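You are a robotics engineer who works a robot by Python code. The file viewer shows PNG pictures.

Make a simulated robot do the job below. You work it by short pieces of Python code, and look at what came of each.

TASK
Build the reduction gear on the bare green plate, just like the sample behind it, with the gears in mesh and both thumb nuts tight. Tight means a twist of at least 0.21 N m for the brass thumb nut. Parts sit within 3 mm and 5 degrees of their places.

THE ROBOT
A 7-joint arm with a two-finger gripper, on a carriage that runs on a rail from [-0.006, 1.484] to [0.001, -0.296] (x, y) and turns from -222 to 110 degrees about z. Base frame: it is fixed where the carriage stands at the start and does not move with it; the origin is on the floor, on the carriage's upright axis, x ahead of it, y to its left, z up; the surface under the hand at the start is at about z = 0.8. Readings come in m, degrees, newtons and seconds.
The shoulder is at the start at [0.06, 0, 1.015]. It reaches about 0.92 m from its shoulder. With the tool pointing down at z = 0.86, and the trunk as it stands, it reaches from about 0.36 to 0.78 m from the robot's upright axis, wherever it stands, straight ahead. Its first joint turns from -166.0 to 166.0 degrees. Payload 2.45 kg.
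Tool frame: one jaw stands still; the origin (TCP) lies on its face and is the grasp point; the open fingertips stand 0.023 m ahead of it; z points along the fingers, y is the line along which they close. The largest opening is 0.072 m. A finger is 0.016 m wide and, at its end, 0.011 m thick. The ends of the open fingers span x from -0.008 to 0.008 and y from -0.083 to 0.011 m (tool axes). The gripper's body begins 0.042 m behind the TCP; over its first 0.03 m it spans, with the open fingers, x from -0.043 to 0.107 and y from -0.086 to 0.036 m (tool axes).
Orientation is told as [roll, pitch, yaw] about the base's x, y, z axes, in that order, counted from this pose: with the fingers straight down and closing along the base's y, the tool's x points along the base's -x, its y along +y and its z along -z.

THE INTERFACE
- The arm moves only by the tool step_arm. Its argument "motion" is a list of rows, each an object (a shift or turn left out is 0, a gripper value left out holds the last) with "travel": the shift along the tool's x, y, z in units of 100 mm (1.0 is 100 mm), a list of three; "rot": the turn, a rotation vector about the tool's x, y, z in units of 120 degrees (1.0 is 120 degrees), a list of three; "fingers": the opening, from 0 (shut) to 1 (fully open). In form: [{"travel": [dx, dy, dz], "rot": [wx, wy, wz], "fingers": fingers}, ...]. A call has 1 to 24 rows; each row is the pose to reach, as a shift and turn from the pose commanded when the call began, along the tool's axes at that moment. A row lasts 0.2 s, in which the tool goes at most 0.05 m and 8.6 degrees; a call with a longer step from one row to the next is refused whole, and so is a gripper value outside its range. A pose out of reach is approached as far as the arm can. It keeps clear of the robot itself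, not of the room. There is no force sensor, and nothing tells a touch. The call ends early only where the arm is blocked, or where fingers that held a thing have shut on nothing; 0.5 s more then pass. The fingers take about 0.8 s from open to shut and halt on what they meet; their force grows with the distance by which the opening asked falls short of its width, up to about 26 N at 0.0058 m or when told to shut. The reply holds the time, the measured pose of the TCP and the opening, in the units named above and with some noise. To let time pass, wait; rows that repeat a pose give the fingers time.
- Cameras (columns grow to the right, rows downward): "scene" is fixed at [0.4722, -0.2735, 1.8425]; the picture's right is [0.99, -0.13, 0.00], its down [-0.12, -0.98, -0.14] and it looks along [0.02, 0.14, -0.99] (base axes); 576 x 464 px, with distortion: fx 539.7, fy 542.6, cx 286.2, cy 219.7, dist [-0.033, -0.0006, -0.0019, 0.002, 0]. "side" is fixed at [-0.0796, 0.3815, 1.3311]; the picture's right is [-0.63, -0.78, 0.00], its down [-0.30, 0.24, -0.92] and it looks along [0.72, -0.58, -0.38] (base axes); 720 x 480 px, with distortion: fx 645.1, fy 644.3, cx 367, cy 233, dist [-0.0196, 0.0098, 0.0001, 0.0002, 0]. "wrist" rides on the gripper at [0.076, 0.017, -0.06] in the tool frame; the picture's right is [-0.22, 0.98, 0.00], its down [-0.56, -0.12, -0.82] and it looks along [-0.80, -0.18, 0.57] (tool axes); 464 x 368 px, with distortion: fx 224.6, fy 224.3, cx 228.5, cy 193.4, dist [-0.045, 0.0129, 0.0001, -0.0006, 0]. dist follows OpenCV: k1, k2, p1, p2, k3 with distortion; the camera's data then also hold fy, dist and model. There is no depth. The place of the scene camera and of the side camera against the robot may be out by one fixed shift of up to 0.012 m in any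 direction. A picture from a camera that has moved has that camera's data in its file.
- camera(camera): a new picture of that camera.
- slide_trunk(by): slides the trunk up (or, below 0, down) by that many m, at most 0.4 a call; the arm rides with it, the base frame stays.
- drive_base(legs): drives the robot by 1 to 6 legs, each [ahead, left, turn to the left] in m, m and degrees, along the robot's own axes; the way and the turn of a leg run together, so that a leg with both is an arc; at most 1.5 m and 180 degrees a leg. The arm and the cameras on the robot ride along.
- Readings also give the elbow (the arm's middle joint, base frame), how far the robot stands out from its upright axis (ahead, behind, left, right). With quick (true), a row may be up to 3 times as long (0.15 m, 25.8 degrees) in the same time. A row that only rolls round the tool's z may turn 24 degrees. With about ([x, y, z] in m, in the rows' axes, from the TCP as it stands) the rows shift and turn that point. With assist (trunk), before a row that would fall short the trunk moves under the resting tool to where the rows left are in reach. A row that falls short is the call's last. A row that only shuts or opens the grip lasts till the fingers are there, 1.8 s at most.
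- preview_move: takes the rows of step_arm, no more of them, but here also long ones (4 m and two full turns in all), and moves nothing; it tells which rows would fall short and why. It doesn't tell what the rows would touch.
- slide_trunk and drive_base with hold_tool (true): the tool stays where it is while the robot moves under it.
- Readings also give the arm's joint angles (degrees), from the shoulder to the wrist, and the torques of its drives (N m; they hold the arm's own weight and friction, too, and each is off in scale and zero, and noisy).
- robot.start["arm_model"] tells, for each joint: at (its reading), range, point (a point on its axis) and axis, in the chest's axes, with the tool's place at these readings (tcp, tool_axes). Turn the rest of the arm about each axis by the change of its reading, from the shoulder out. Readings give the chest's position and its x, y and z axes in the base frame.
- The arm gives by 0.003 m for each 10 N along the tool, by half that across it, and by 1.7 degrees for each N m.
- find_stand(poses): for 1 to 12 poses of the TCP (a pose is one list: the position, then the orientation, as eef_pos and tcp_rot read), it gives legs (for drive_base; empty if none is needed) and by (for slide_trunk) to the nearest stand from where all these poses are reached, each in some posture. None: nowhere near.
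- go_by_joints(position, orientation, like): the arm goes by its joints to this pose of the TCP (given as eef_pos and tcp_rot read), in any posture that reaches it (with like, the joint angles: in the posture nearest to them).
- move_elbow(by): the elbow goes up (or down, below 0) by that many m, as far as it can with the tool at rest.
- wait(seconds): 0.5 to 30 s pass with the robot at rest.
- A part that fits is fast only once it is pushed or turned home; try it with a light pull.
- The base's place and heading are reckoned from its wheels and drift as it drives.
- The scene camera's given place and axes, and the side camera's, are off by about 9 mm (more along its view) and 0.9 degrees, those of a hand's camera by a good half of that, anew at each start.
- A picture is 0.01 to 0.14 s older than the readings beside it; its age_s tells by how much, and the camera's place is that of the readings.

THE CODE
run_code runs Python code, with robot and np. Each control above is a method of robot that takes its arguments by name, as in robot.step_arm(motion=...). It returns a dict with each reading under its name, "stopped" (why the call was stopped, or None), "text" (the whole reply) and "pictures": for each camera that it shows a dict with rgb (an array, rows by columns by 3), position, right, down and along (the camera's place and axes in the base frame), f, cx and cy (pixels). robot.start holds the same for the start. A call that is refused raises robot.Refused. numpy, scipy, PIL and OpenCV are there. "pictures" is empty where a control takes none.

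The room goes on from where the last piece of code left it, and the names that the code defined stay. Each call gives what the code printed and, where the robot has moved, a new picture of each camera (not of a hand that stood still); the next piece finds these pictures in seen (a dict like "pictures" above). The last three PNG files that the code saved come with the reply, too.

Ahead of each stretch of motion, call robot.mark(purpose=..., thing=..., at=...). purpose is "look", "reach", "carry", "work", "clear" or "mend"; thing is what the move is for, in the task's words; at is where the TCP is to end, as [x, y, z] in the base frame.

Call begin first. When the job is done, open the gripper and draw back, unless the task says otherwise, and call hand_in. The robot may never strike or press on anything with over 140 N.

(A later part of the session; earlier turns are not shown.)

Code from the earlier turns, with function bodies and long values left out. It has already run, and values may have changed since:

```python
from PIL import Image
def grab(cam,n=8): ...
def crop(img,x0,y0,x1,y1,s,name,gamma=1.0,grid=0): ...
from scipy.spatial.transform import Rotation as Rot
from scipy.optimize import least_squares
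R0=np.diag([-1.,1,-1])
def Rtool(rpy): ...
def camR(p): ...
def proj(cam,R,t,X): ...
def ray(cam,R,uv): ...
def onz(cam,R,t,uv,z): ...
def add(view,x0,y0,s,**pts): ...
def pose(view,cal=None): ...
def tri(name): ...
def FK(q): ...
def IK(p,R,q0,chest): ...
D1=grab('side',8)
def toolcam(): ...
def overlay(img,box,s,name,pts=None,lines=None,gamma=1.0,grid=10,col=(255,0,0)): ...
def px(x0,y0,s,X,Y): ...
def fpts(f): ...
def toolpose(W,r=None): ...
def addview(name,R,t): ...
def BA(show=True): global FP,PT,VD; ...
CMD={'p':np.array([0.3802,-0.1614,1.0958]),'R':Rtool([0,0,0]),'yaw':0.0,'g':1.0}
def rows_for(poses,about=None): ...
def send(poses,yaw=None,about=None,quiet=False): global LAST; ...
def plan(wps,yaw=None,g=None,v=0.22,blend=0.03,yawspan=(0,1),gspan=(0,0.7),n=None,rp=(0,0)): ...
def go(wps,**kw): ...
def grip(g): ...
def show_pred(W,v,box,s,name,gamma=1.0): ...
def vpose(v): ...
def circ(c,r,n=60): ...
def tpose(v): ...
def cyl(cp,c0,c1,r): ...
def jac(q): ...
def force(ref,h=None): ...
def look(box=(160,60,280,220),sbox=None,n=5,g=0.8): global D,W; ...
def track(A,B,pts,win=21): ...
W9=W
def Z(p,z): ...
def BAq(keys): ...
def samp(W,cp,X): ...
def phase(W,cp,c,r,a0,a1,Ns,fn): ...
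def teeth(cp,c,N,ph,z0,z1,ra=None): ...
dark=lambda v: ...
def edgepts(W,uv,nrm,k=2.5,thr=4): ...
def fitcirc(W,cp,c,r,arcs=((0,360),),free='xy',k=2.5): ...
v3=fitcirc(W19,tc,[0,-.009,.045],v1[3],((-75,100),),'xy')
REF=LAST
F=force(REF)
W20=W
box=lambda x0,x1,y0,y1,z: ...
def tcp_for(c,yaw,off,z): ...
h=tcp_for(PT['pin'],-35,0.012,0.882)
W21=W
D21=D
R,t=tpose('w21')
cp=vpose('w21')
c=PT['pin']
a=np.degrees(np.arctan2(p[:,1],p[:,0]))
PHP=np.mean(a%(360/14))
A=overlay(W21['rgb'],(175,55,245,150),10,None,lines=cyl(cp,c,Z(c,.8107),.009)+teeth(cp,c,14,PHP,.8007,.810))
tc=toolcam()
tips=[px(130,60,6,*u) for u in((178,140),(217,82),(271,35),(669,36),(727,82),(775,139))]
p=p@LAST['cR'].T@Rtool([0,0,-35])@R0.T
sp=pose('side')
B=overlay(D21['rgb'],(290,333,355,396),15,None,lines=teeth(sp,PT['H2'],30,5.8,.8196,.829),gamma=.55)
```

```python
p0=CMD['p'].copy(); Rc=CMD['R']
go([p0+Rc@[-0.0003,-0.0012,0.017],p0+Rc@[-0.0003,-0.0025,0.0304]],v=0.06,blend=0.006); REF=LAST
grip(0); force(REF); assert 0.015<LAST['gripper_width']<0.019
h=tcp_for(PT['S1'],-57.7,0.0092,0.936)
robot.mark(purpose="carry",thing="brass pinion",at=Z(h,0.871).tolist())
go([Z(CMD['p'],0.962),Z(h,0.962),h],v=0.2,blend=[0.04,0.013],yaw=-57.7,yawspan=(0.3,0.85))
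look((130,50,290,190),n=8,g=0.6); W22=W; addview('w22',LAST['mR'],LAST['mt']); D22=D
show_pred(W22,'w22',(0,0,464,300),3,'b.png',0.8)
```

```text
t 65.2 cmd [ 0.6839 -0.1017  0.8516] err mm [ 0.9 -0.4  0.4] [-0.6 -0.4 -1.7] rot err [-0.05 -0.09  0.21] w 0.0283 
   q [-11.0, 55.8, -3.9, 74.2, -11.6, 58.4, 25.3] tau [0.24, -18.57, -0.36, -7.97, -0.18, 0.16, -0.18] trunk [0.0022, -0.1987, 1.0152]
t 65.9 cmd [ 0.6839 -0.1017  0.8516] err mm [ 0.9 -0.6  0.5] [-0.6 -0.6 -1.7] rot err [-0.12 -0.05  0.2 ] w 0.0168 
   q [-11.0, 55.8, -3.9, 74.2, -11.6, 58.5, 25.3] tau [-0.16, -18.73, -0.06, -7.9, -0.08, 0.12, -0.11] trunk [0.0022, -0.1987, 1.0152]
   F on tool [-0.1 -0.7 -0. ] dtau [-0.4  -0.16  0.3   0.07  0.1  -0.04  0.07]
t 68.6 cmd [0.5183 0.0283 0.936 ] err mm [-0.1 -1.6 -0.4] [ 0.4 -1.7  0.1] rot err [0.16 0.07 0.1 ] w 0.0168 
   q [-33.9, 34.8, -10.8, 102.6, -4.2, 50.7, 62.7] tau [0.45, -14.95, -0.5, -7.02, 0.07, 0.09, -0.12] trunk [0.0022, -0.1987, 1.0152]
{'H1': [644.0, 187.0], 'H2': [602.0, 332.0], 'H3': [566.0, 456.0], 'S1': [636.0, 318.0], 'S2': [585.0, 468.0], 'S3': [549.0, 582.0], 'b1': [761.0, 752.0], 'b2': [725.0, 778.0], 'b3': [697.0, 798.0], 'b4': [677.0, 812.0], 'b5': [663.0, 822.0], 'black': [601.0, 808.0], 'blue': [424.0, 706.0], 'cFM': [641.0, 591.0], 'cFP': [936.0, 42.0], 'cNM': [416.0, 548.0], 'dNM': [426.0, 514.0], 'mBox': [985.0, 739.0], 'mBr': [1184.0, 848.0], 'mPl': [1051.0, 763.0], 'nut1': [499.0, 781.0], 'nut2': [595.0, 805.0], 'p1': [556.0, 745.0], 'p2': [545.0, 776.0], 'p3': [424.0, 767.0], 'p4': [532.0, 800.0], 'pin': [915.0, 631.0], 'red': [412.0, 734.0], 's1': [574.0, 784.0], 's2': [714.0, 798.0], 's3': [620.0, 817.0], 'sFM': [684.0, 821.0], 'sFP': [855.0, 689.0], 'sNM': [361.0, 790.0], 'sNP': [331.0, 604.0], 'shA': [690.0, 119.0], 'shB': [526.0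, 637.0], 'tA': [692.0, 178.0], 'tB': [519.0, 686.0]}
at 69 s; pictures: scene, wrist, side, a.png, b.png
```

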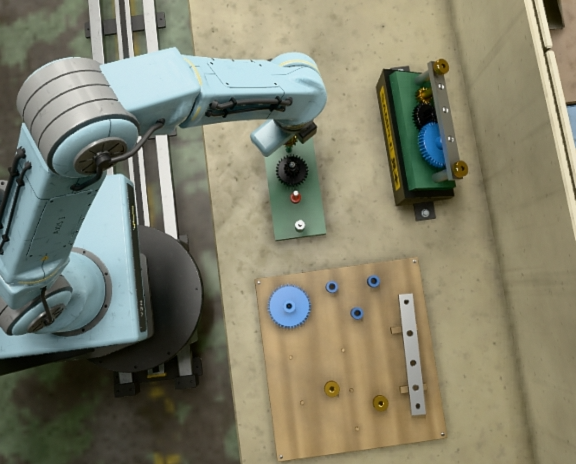

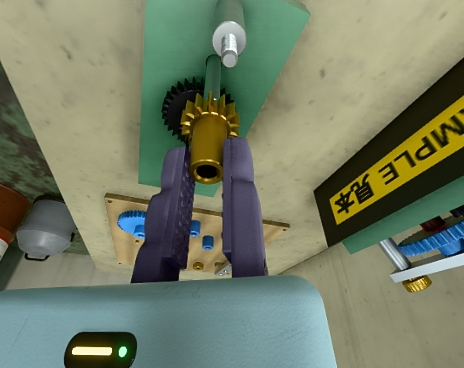

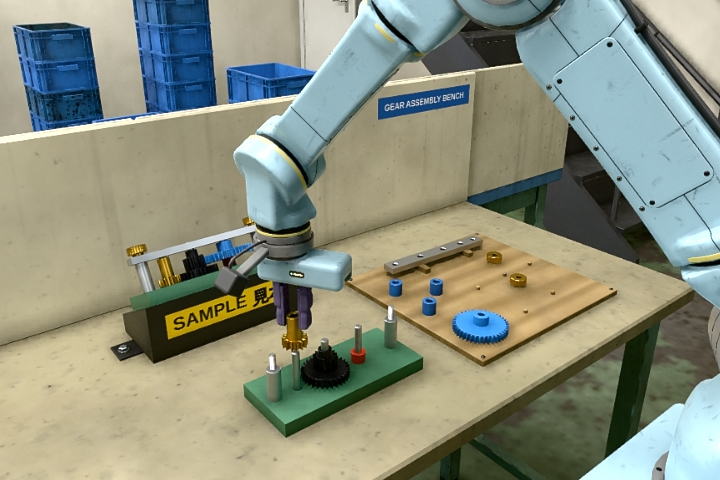

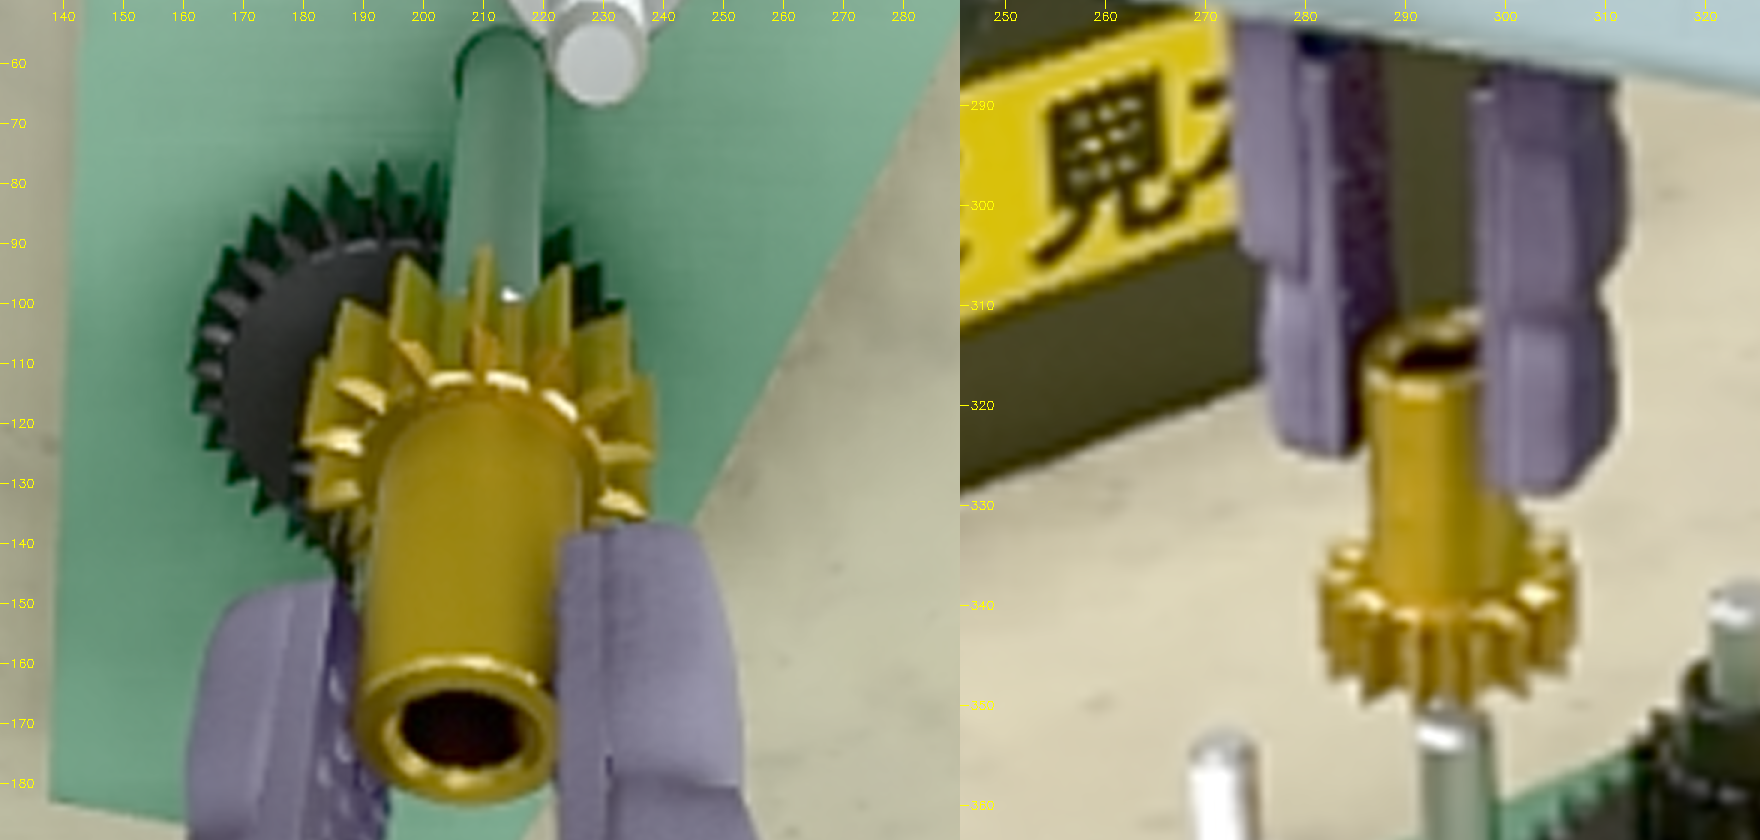

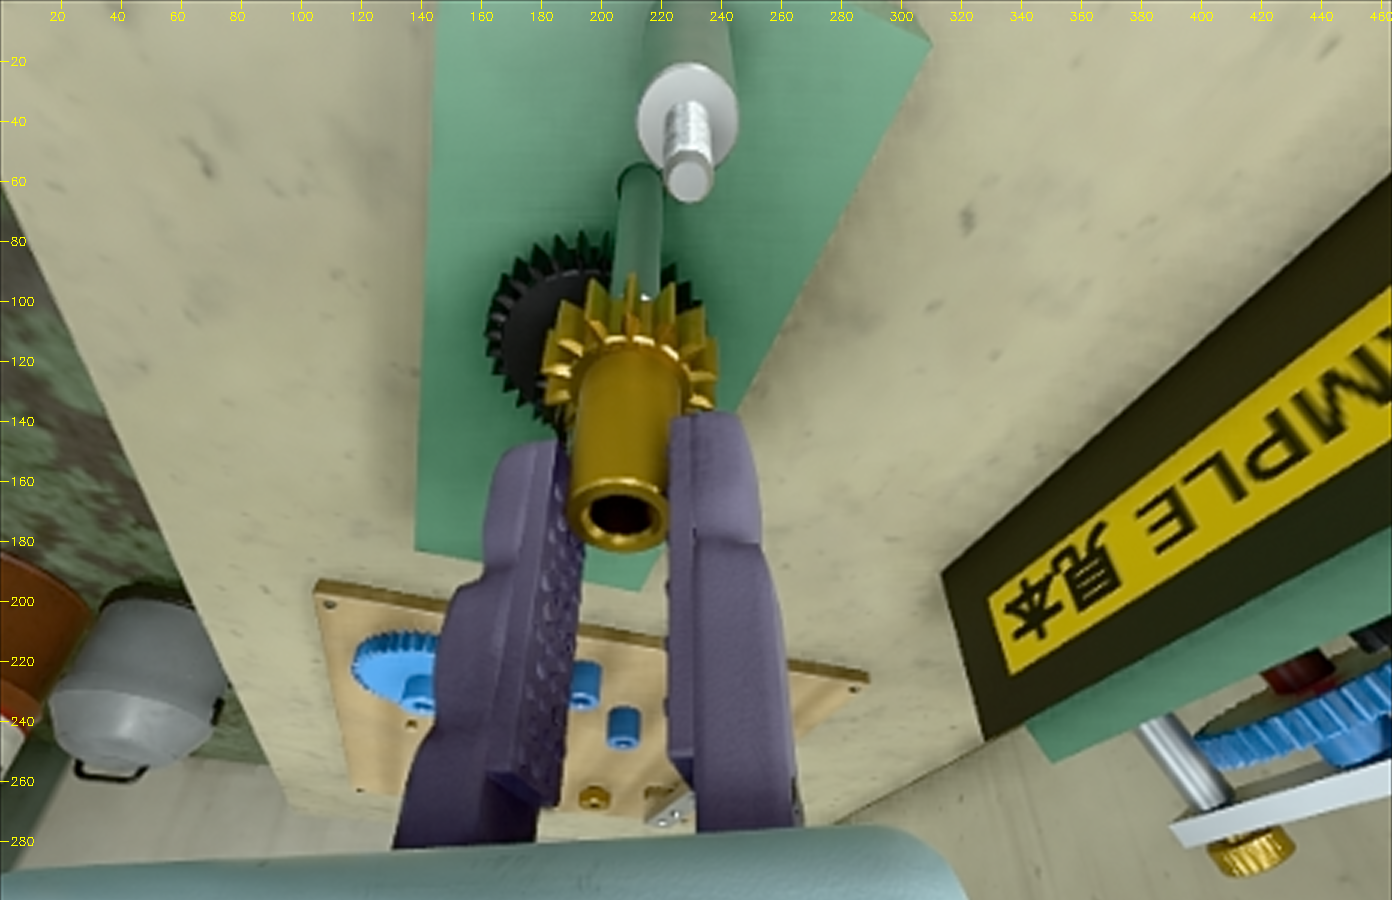

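```python
add('w22',0,0,3,cFM=(640,591),cFP=(932,43),cNM=(414,550),mBox=(985,741),mBr=(1183,848),mPl=(1052,764),sFP=(853,689),sNP=(329,604),sNM=(360,790),shA=(688,119),tA=(688,181))
BAq(['S1','H1','H2','shA','tA'])
R,t=tpose('w22'); tc=toolcam(); cp=vpose('w22'); print('t-cmd',t-CMD['p'],Rot.from_matrix(R@R0.T).as_euler('xyz',True))
top=onz(*tc,px(130,50,6,460,733),0.0112)[0]; print('hub top',top)
def fitteeth(Pxy,N,c0,free=True):
    ra=(N+2)*1e-3; a=np.arctan2(*(Pxy-c0[:2]).T[::-1]); ph=np.angle(np.exp(1j*N*a).mean())/N; k=np.round((a-ph)*N/2/np.pi)
    f=lambda x:np.r_[((x[:2]+ra*np.c_[np.cos(x[2]+k*2*np.pi/N),np.sin(x[2]+k*2*np.pi/N)])-Pxy).ravel()/.0002,(x[:2]-c0[:2])/(.001 if free else .0002)]
    s=least_squares(f,np.r_[c0[:2],ph]); print('  teeth',s.x[:2],'phase',round(np.degrees(s.x[2])%(360/N),2),'rms',np.sqrt((s.fun**2).mean()).round(2)); return s.x[:2],np.degrees(s.x[2])%(360/N)
tips=onz(*tc,[px(130,50,6,*u) for u in((346,298),(402,254),(487,245),(569,263),(627,312))],.0512)@R.T+t
cP,phP=fitteeth(tips[:,:2],14,t+R@Z(top,.052))
tips=onz(*cp,[px(130,50,6,*u) for u in((224,247),(253,212),(290,186),(334,169),(383,160),(436,163),(571,226),(600,262))],.8197)
cB,phB=fitteeth(tips[:,:2],30,PT['H2'])
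def mesh_err(cA,phA,NA,cB,phB,NB):
    th=np.degrees(np.arctan2(*(np.array(cB)[:2]-np.array(cA)[:2])[::-1]))
    want=th+180-(phA-th)*NA/NB+180/NB; p=360/NB
    return (want-phB+p/2)%p-p/2
print('move',PT['S1'][:2]-cP,PT['H1'][:2]-cP,PT['S1']-(t+R@Z(top,.052)),'turn',mesh_err(cB,phB,30,PT['H1'],phP,14))
sp=pose('side'); cw=t+R@top
overlay(D22['rgb'],(270,305,320,395),11,'a.png',lines=cyl(sp,cw,t+R@Z(top,.041),.009)+cyl(sp,PT['S1'],PT['H1'],.005))
```

```text
scene rms 0.19 {'mBox': [-0.1, -0.6]} 
w0 rms 0.28 {'tB': [-0.2, 0.9]} [ 0.0002 -0.0001  0.0013 -0.0005  0.     -0.0001]
w1 rms 0.22 {'p2': [-0.1, 0.6]} [ 0.0002  0.0002 -0.0001 -0.0005  0.0005 -0.0004]
w22 rms 0.19 {} [ 0.0002  0.     -0.0003 -0.0001 -0.0004 -0.0001]
{'scene': array([ 0.0024, -0.0109, -0.014 ,  0.0033, -0.0065,  0.0048]), 'wrist': array([ 0.0012, -0.0034,  0.0008, -0.0098, -0.0007,  0.0063]), 'side': array([-0.0041,  0.0035,  0.008 , -0.0111,  0.0016, -0.0046])} [0.0002 0.0004 0.0005 0.0008 0.0008 0.0007]
H1 [0.5101 0.0227 0.8191] [0.0004 0.0004 0.0006]
H2 [ 0.5104 -0.0216  0.8191] [0.0003 0.0004 0.0006]
S1 [0.5102 0.0228 0.8742] [0.0004 0.0004 0.0006]
shA [0.51   0.056  0.8622] [0.0003 0.0004 0.0006]
tA [0.5101 0.0557 0.8841] [0.0003 0.0004 0.0006]

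t-cmd [ 0.0003 -0.0016 -0.0005] [  0.0467   0.1574 -57.6036]
hub top [ 0.0001 -0.0094  0.0112]
  teeth [0.5106 0.0233] phase 3.25 rms 0.79
  teeth [ 0.5107 -0.0219] phase 4.55 rms 0.66
move [-0.0004 -0.0005] [-0.0005 -0.0006] [-0.0003  0.0009 -0.0094] turn 2.226651762248185
at 69 s; pictures: a.png
```

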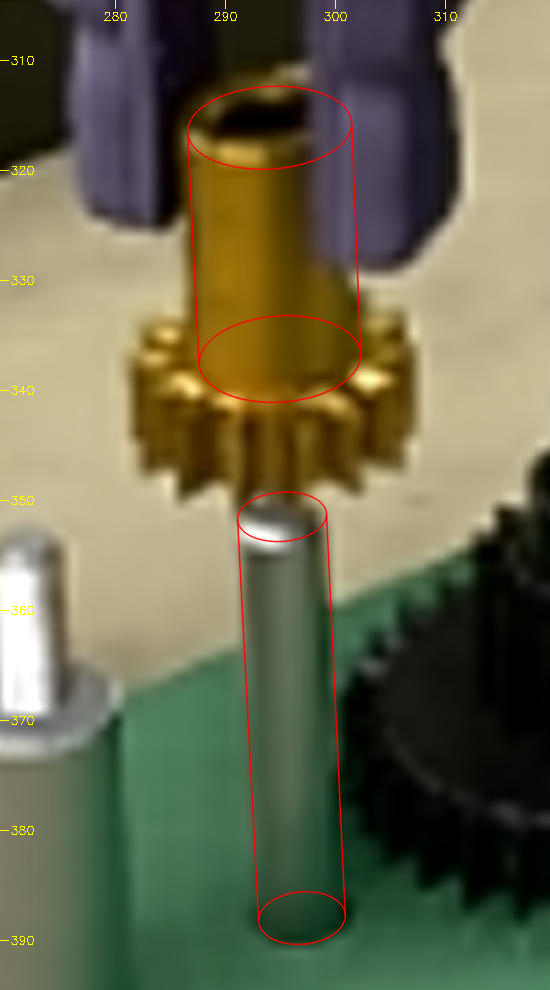

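```python
REF=LAST
def turned(p,yaw0,yaw1,ctool): return np.array(p)+(Rtool([0,0,yaw0])-Rtool([0,0,yaw1]))@np.array(ctool)
h=turned(CMD['p']+[-0.0003,0.0004,0],-57.7,-55.7,[0,-0.0092,0])
go([Z(h,0.930),Z(h,0.921)],v=0.035,blend=0.002,yaw=-55.7,yawspan=(0,0.4)); F=force(REF)
if F[2]<3.5:
    go([Z(h,0.879)],v=0.06); F=force(REF)
    if F[2]<3.5:
        go([Z(h,0.8705)],v=0.03); F=force(REF)
look((130,70,290,210),g=0.55); W23=W; addview('w23',LAST['mR'],LAST['mt'])
```

```text
t 69.8 cmd [0.5179 0.029  0.921 ] err mm [-0.5 -0.4  0. ] [ 0.4 -1.3 -0.3] rot err [ 0.07  0.04 -0.04] w 0.0168 
   q [-33.4, 36.1, -10.0, 103.2, -3.6, 48.2, 61.7] tau [0.29, -14.85, -0.58, -6.66, 0.05, 0.07, -0.14] trunk [0.0023, -0.1987, 1.0152]
   F on tool [0.2 0.1 0.4] dtau [-0.16  0.1  -0.08  0.36 -0.02 -0.02 -0.02]
t 71.8 cmd [0.5179 0.029  0.879 ] err mm [ 0.5 -0.2  0.8] [ 0.3 -2.2 -0.7] rot err [ 0.    0.12 -0.1 ] w 0.0168 
   q [-32.9, 40.3, -9.1, 104.3, -0.8, 42.1, 62.5] tau [-0.77, -15.11, 0.1, -6.99, 0.23, -0.05, -0.02] trunk [0.0021, -0.1988, 1.0152]
   F on tool [-0.1 -1.8  0.4] dtau [-1.22 -0.16  0.6   0.03  0.16 -0.14  0.1 ]
t 72.5 cmd [0.5179 0.029  0.8705] err mm [-1.6 -0.4  0.1] [-0.6 -0.3  0.4] rot err [-0.03  0.17 -0.06] w 0.0168 
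   q [-33.0, 41.1, -9.1, 104.3, -0.5, 41.3, 62.8] tau [-0.57, -14.99, 1.31, -6.9, 0.62, -0.49, -0.11] trunk [0.0021, -0.1989, 1.0153]
   F on tool [-1.6 -4.2  2.3] dtau [-1.02 -0.04  1.81  0.12  0.55 -0.58  0.01]
at 72 s; pictures: scene, wrist, side, a.png
```

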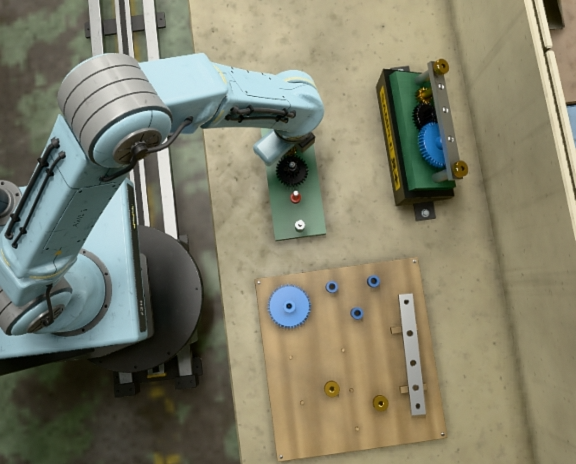

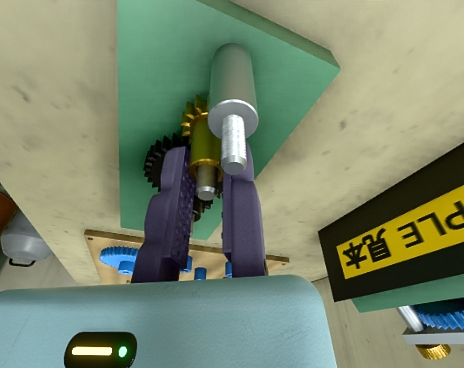

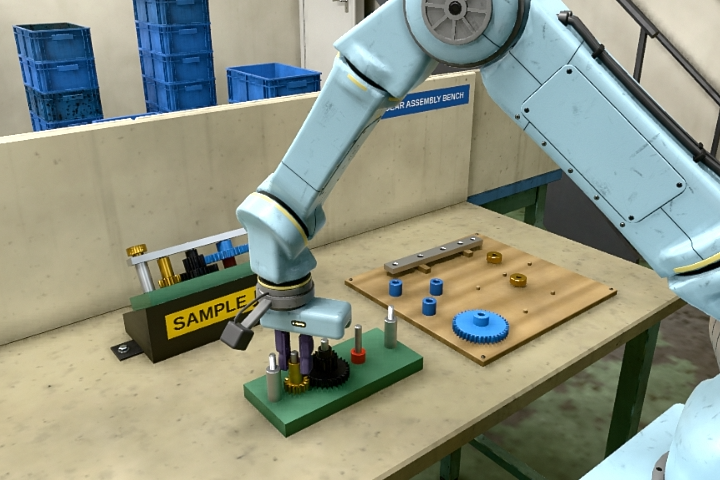

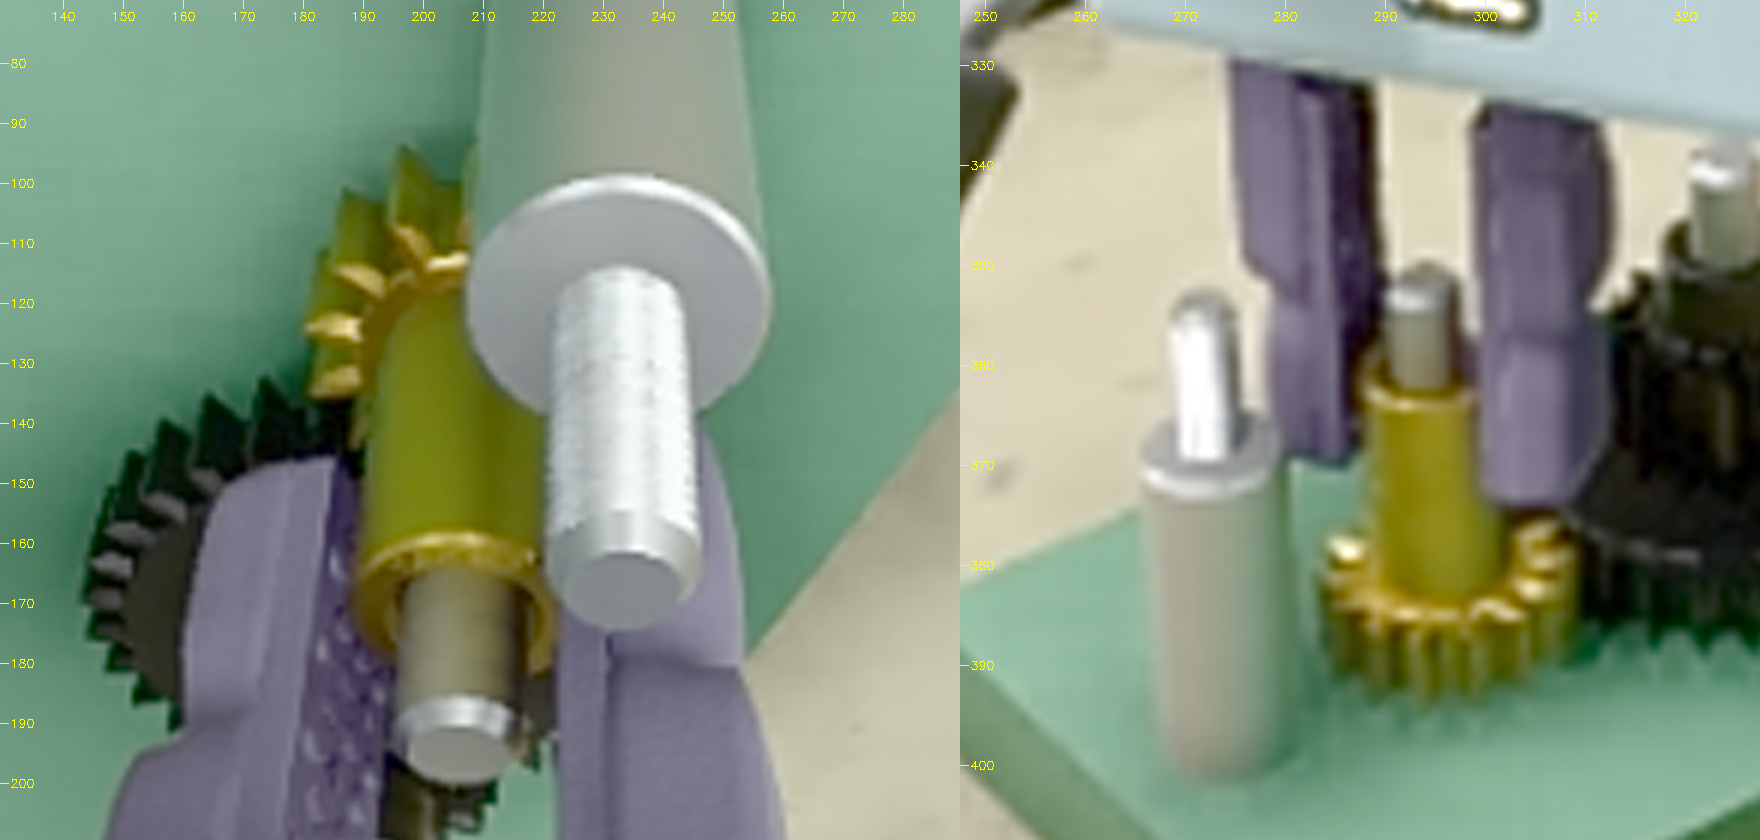

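```python
robot.mark(purpose="clear",thing="brass pinion",at=[0.519,0.029,0.93])
p=CMD['p']+[0,-0.0006,0.0005]
send([(p,CMD['R'],0.38)])
p=p+CMD['R']@[0,0.0016,-0.005]
h=tcp_for(PT['blue'],0,0.0155,0.875)
robot.mark(purpose="reach",thing="blue gear",at=tcp_for(PT['blue'],0,0.012,0.847).tolist())
go([p,Z(p,0.942),Z(h,0.938),h],v=0.2,blend=[0.003,0.025,0.03],yaw=0,yawspan=(0.18,0.85),g=0.5,gspan=(0.3,1))
look((130,50,290,190),n=8,g=0.9); W24=W; addview('w24',LAST['mR'],LAST['mt']); D24=D; S24=grab('scene',10)
show_pred(W24,'w24',(0,0,464,260),3,'b.png',0.8)
a=crop(S24['rgb'],265,115,320,210,10,None,0.6,10); b=crop(D24['rgb'],260,315,380,410,10,None,0.6,10); Image.fromarray(np.hstack([a,b])).save('c.png')
```

```text
t 73.1 cmd [0.5179 0.0284 0.871 ] err mm [-1.7  0.5 -0.8] [-0.7  0.5 -0.5] rot err [-0.04  0.15 -0.04] w 0.0266 
   q [-33.0, 41.1, -9.1, 104.4, -0.4, 41.2, 62.8] tau [0.3, -15.45, -0.45, -5.57, 0.1, 0.13, -0.15] trunk [0.0021, -0.1986, 1.0152]
t 76.4 cmd [ 0.4713 -0.263   0.875 ] err mm [-2.6 -0.1  0.1] [-1.   0.9 -0.9] rot err [ 0.29 -0.07 -0.04] w 0.036 
   q [11.1, 32.2, 2.7, 124.1, -9.8, 27.4, -13.2] tau [-0.14, -13.31, 0.54, -4.38, -0.06, -0.14, -0.09] trunk [0.0022, -0.1987, 1.0152]
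{'b1': [709.0, 770.0], 'b2': [587.0, 779.0], 'black': [414.0, 770.0], 'blue': [591.0, 416.0], 'cFM': [1147.0, 536.0], 'cNM': [1351.0, 155.0], 'dNM': [1287.0, 106.0], 'nut1': [170.0, 622.0], 'nut2': [266.0, 733.0], 'p1': [419.0, 620.0], 'p2': [245.0, 650.0], 'p4': [96.0, 670.0], 'pin': [1181.0, 745.0], 'red': [218.0, 419.0], 's1': [795.0, 778.0], 'sFP': [866.0, 740.0]}
at 76 s; pictures: scene, wrist, side, a.png, b.png, c.png
```

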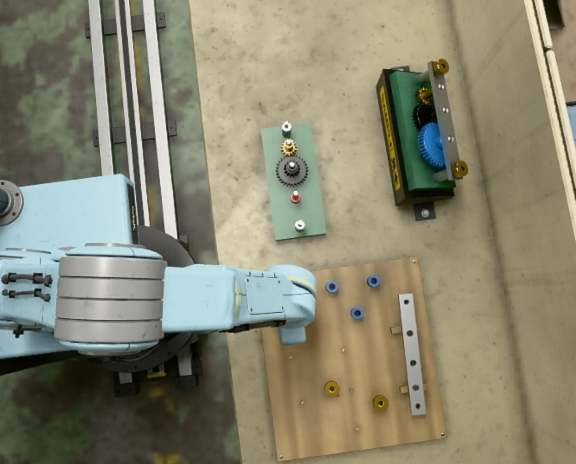

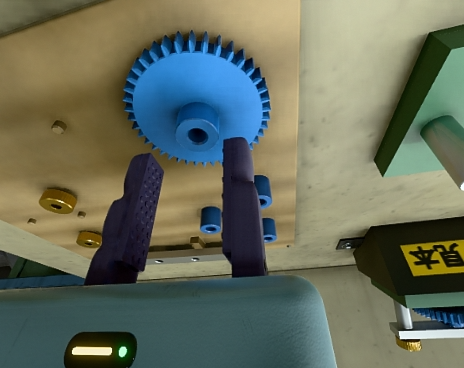

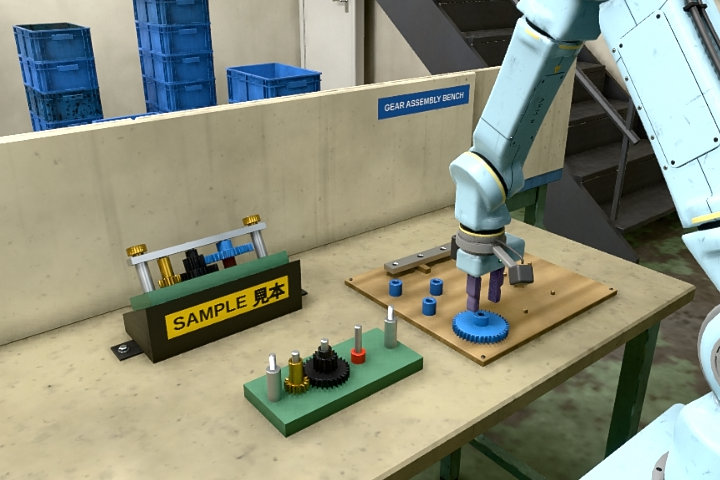

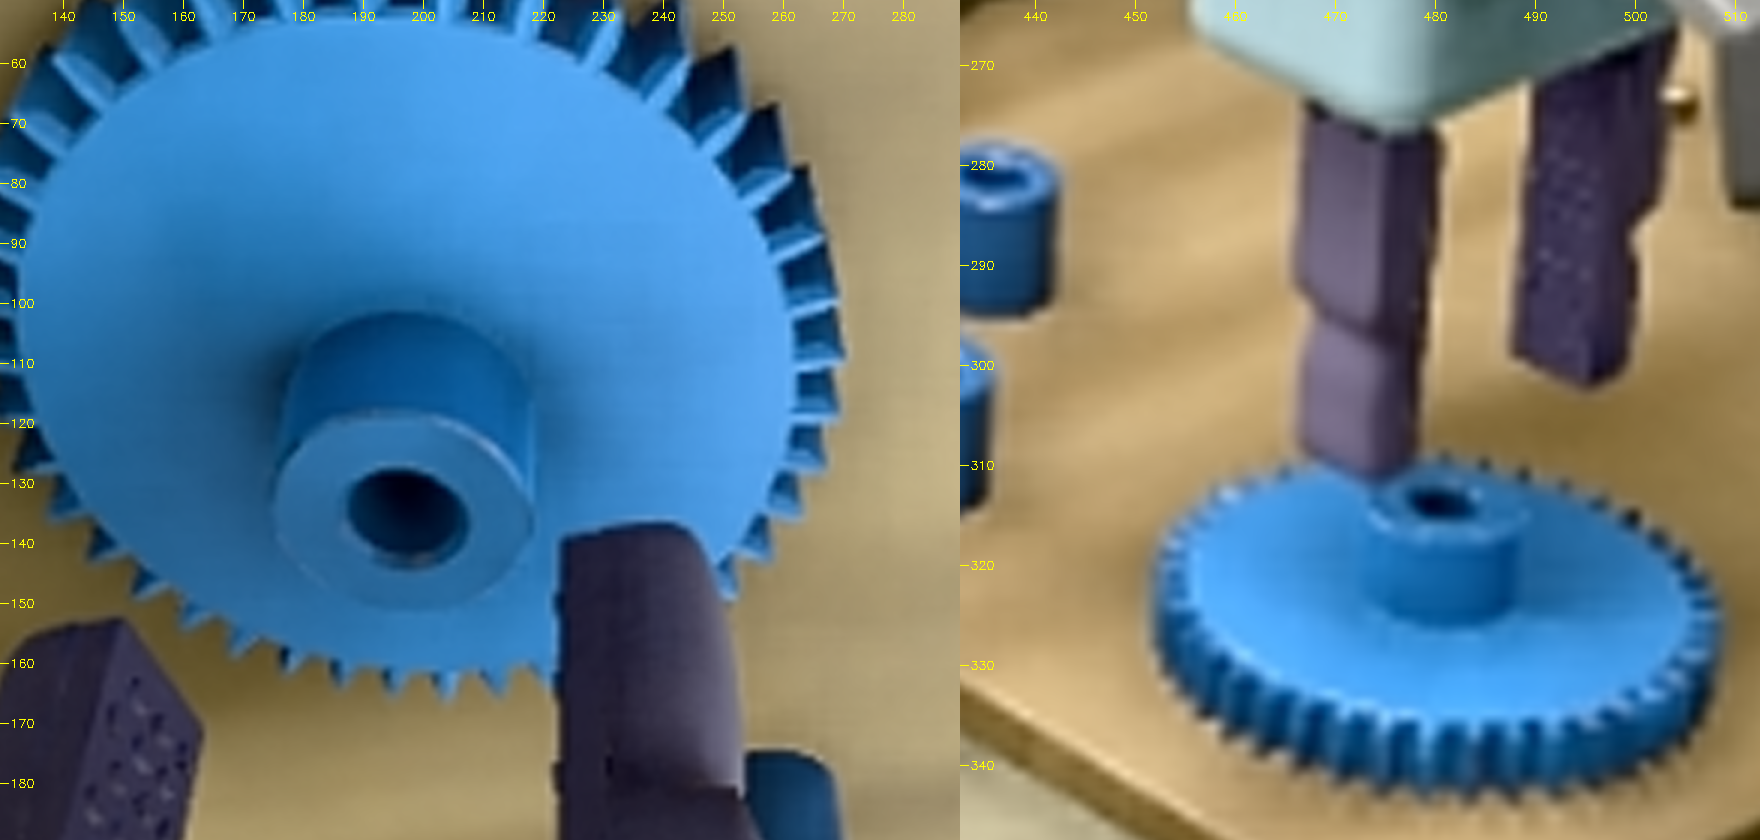

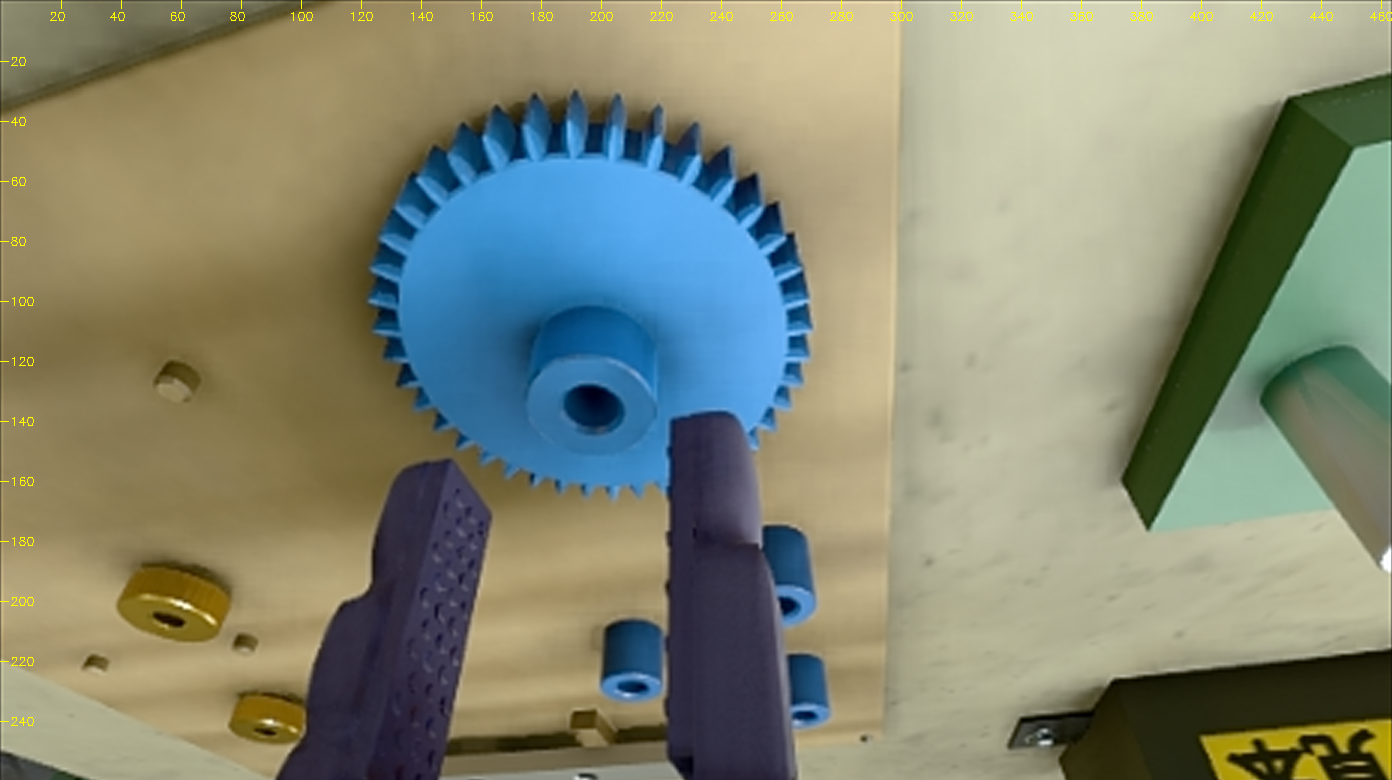

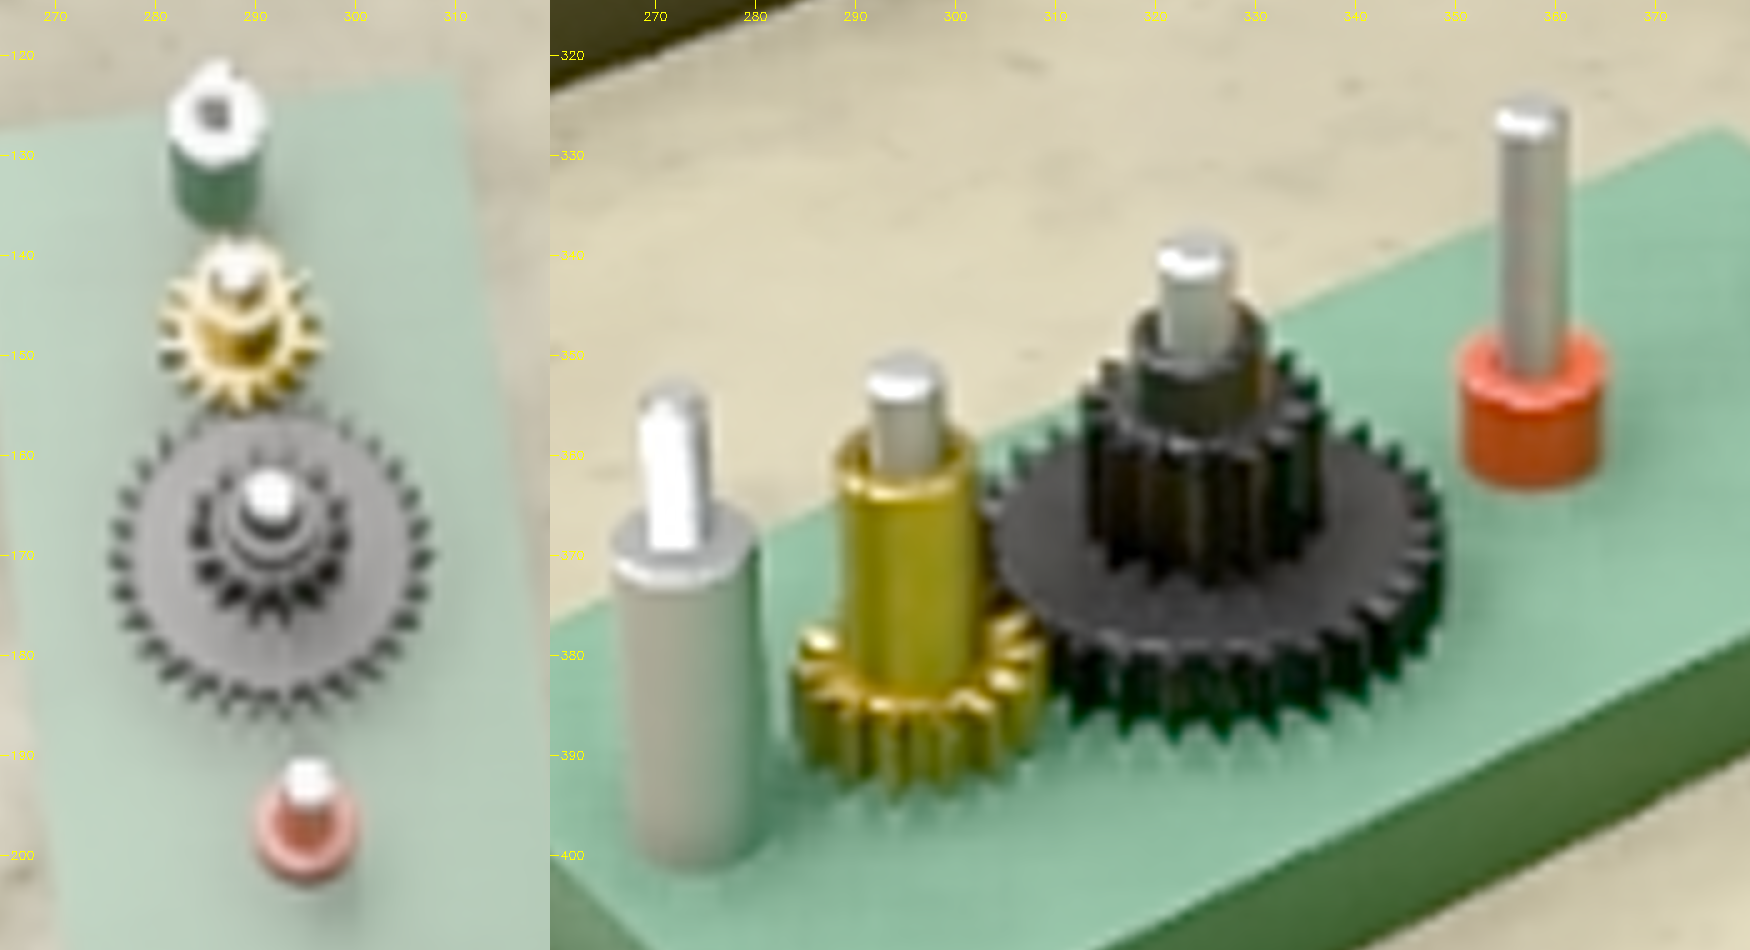

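```python
add('w24',0,0,3,cFM=(1150,532),cNM=(1353,149),dNM=(1288,100),nut1=(169,620),nut2=(265,731),p2=(244,647),p4=(95,668),sFP=(864,738)); add('w24',130,50,6,blue=(407,520))
BAq(['blue','nut1','nut2','S3','H3'])
R,t=tpose('w24'); cp=vpose('w24'); c=PT['blue']; print('blue in tool',R.T@(c-t),c-t,'t-cmd',t-CMD['p'],Rot.from_matrix(R@R0.T).as_euler('xyz',True))
vb=fitcirc(W24,cp,Z(c,.821),.0372,((60,330),),'xyr'); fitcirc(W24,cp,Z(c,.821),.012,((100,240),),'xyr')
tips=onz(*cp,[px(0,0,3,*u) for u in((434,146),(462,122),(496,104),(534,92),(575,89),(617,93),(659,104),(697,122),(731,146),(758,173))],.8105)
cU,phU=fitteeth(tips[:,:2],40,c)
print('turn',mesh_err(PT['H2'],15.5,14,PT['H3'],phU,40))
```

```text
scene rms 0.19 {'mBox': [-0.2, -0.7]} 
w0 rms 0.28 {'tB': [-0.2, 0.9]} [ 0.0002 -0.0001  0.0013 -0.0006  0.     -0.0002]
w24 rms 0.25 {'sFP': [0.8, -0.0]} [ 0.0007 -0.0004  0.0004  0.0003 -0.0003  0.0008]
{'scene': array([ 0.0017, -0.0114, -0.0142,  0.0028, -0.006 ,  0.005 ]), 'wrist': array([ 0.0012, -0.0033,  0.0008, -0.0097, -0.0007,  0.0064]), 'side': array([-0.0042,  0.0035,  0.0077, -0.0111,  0.0018, -0.0044])} [0.0002 0.0004 0.0005 0.0008 0.0008 0.0007]
H3 [ 0.5105 -0.0758  0.8191] [0.0003 0.0003 0.0006]
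S3 [ 0.5105 -0.0755  0.8744] [0.0005 0.0004 0.0008]
blue [ 0.4712 -0.2792  0.8362] [0.0004 0.0003 0.0006]
nut1 [ 0.5299 -0.4403  0.8239] [0.0005 0.0005 0.0006]
nut2 [ 0.616  -0.478   0.8237] [0.0005 0.0005 0.0006]

blue in tool [-0.001  -0.0164  0.0388] [ 0.001  -0.0162 -0.0388] t-cmd [-0.0011  0.0001  0.    ] [ 0.307  -0.0888  0.0116]
  circle [0.47132, -0.27944, 0.821, 0.03737] n 90 / 90 med 0.28
  circle [0.47164, -0.27979, 0.821, 0.0122] n 46 / 47 med 0.09
  teeth [ 0.4706 -0.2792] phase 4.67 rms 0.58
turn -0.9275566029487692
at 76 s; pictures: none, as the robot has not moved
```

```python
p0=CMD['p'].copy()
go([p0+[0.001,-0.0026,-0.016],p0+[0.001,-0.004,-0.0286]],v=0.06,blend=0.006); REF=LAST
grip(0); force(REF); assert 0.020<LAST['gripper_width']<0.025
h=tcp_for(PT['S3'],-0.9,0.0122,0.920)-[0,0.0004,0]
robot.mark(purpose="carry",thing="blue gear",at=Z(h,0.869).tolist())
go([Z(CMD['p'],0.942),Z(h,0.942),h],v=0.18,blend=[0.035,0.011],yaw=-0.9,yawspan=(0.3,0.85))
look((110,40,370,200),n=8,g=0.6); W25=W; addview('w25',LAST['mR'],LAST['mt']); D25=D
show_pred(W25,'w25',(0,0,464,260),3,'b.png',0.8)
crop(W25['rgb'],250,10,360,125,9,'a.png',0.5,10)
```

```text
t 77.6 cmd [ 0.4723 -0.267   0.8464] err mm [-0.4 -0.2 -0.1] [-0.2  0.7 -1. ] rot err [ 0.24 -0.08  0.02] w 0.036 
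   q [11.3, 36.1, 2.3, 124.1, -9.0, 22.8, -12.2] tau [0.17, -12.71, 0.79, -4.39, -0.01, -0.09, -0.1] trunk [0.0021, -0.1987, 1.0152]
t 78.4 cmd [ 0.4723 -0.267   0.8464] err mm [-0.3  0.   0. ] [-1.3  0.5 -0.5] rot err [-0.08 -0.1  -0.01] w 0.0231 
   q [10.8, 36.0, 1.8, 124.1, -9.2, 22.8, -11.8] tau [-0.43, -12.76, 0.99, -4.1, 0.02, -0.06, -0.08] trunk [0.0022, -0.1987, 1.0152]
   F on tool [ 0.2 -0.8 -0.1] dtau [-0.6  -0.05  0.2   0.29  0.03  0.03  0.02]
t 81.4 cmd [ 0.5107 -0.0629  0.92  ] err mm [ 0.1 -0.9  0.2] [-0.8  0.6 -0.9] rot err [ 0.35 -0.08 -0.12] w 0.0231 
   q [-13.1, 31.8, 4.9, 112.0, -14.9, 42.1, 10.6] tau [0.32, -13.71, 1.25, -6.7, -0.05, -0.03, -0.13] trunk [0.0023, -0.1987, 1.0151]
{'H1': [1070.0, 119.0], 'H2': [858.0, 170.0], 'H3': [624.0, 229.0], 'S1': [1186.0, 263.0], 'S2': [909.0, 319.0], 'S3': [613.0, 381.0], 'b1': [314.0, 691.0], 'b2': [217.0, 700.0], 'b3': [132.0, 709.0], 'b4': [66.0, 715.0], 'b5': [19.0, 720.0], 'cFM': [447.0, 439.0], 'cFP': [1234.0, 281.0], 'cNM': [193.0, 89.0], 'dNM': [228.0, 55.0], 'mBox2': [1348.0, 720.0], 'mPl2': [1294.0, 772.0], 'pin': [669.0, 654.0], 's1': [90.0, 638.0], 's2': [282.0, 736.0], 's3': [77.0, 709.0], 'sFM': [31.0, 725.0], 'sFP': [481.0, 668.0], 'shA': [1373.0, 178.0], 'shB': [359.0, 400.0], 'tB': [332.0, 471.0]}
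at 81 s; pictures: scene, wrist, side, b.png, a.png
```

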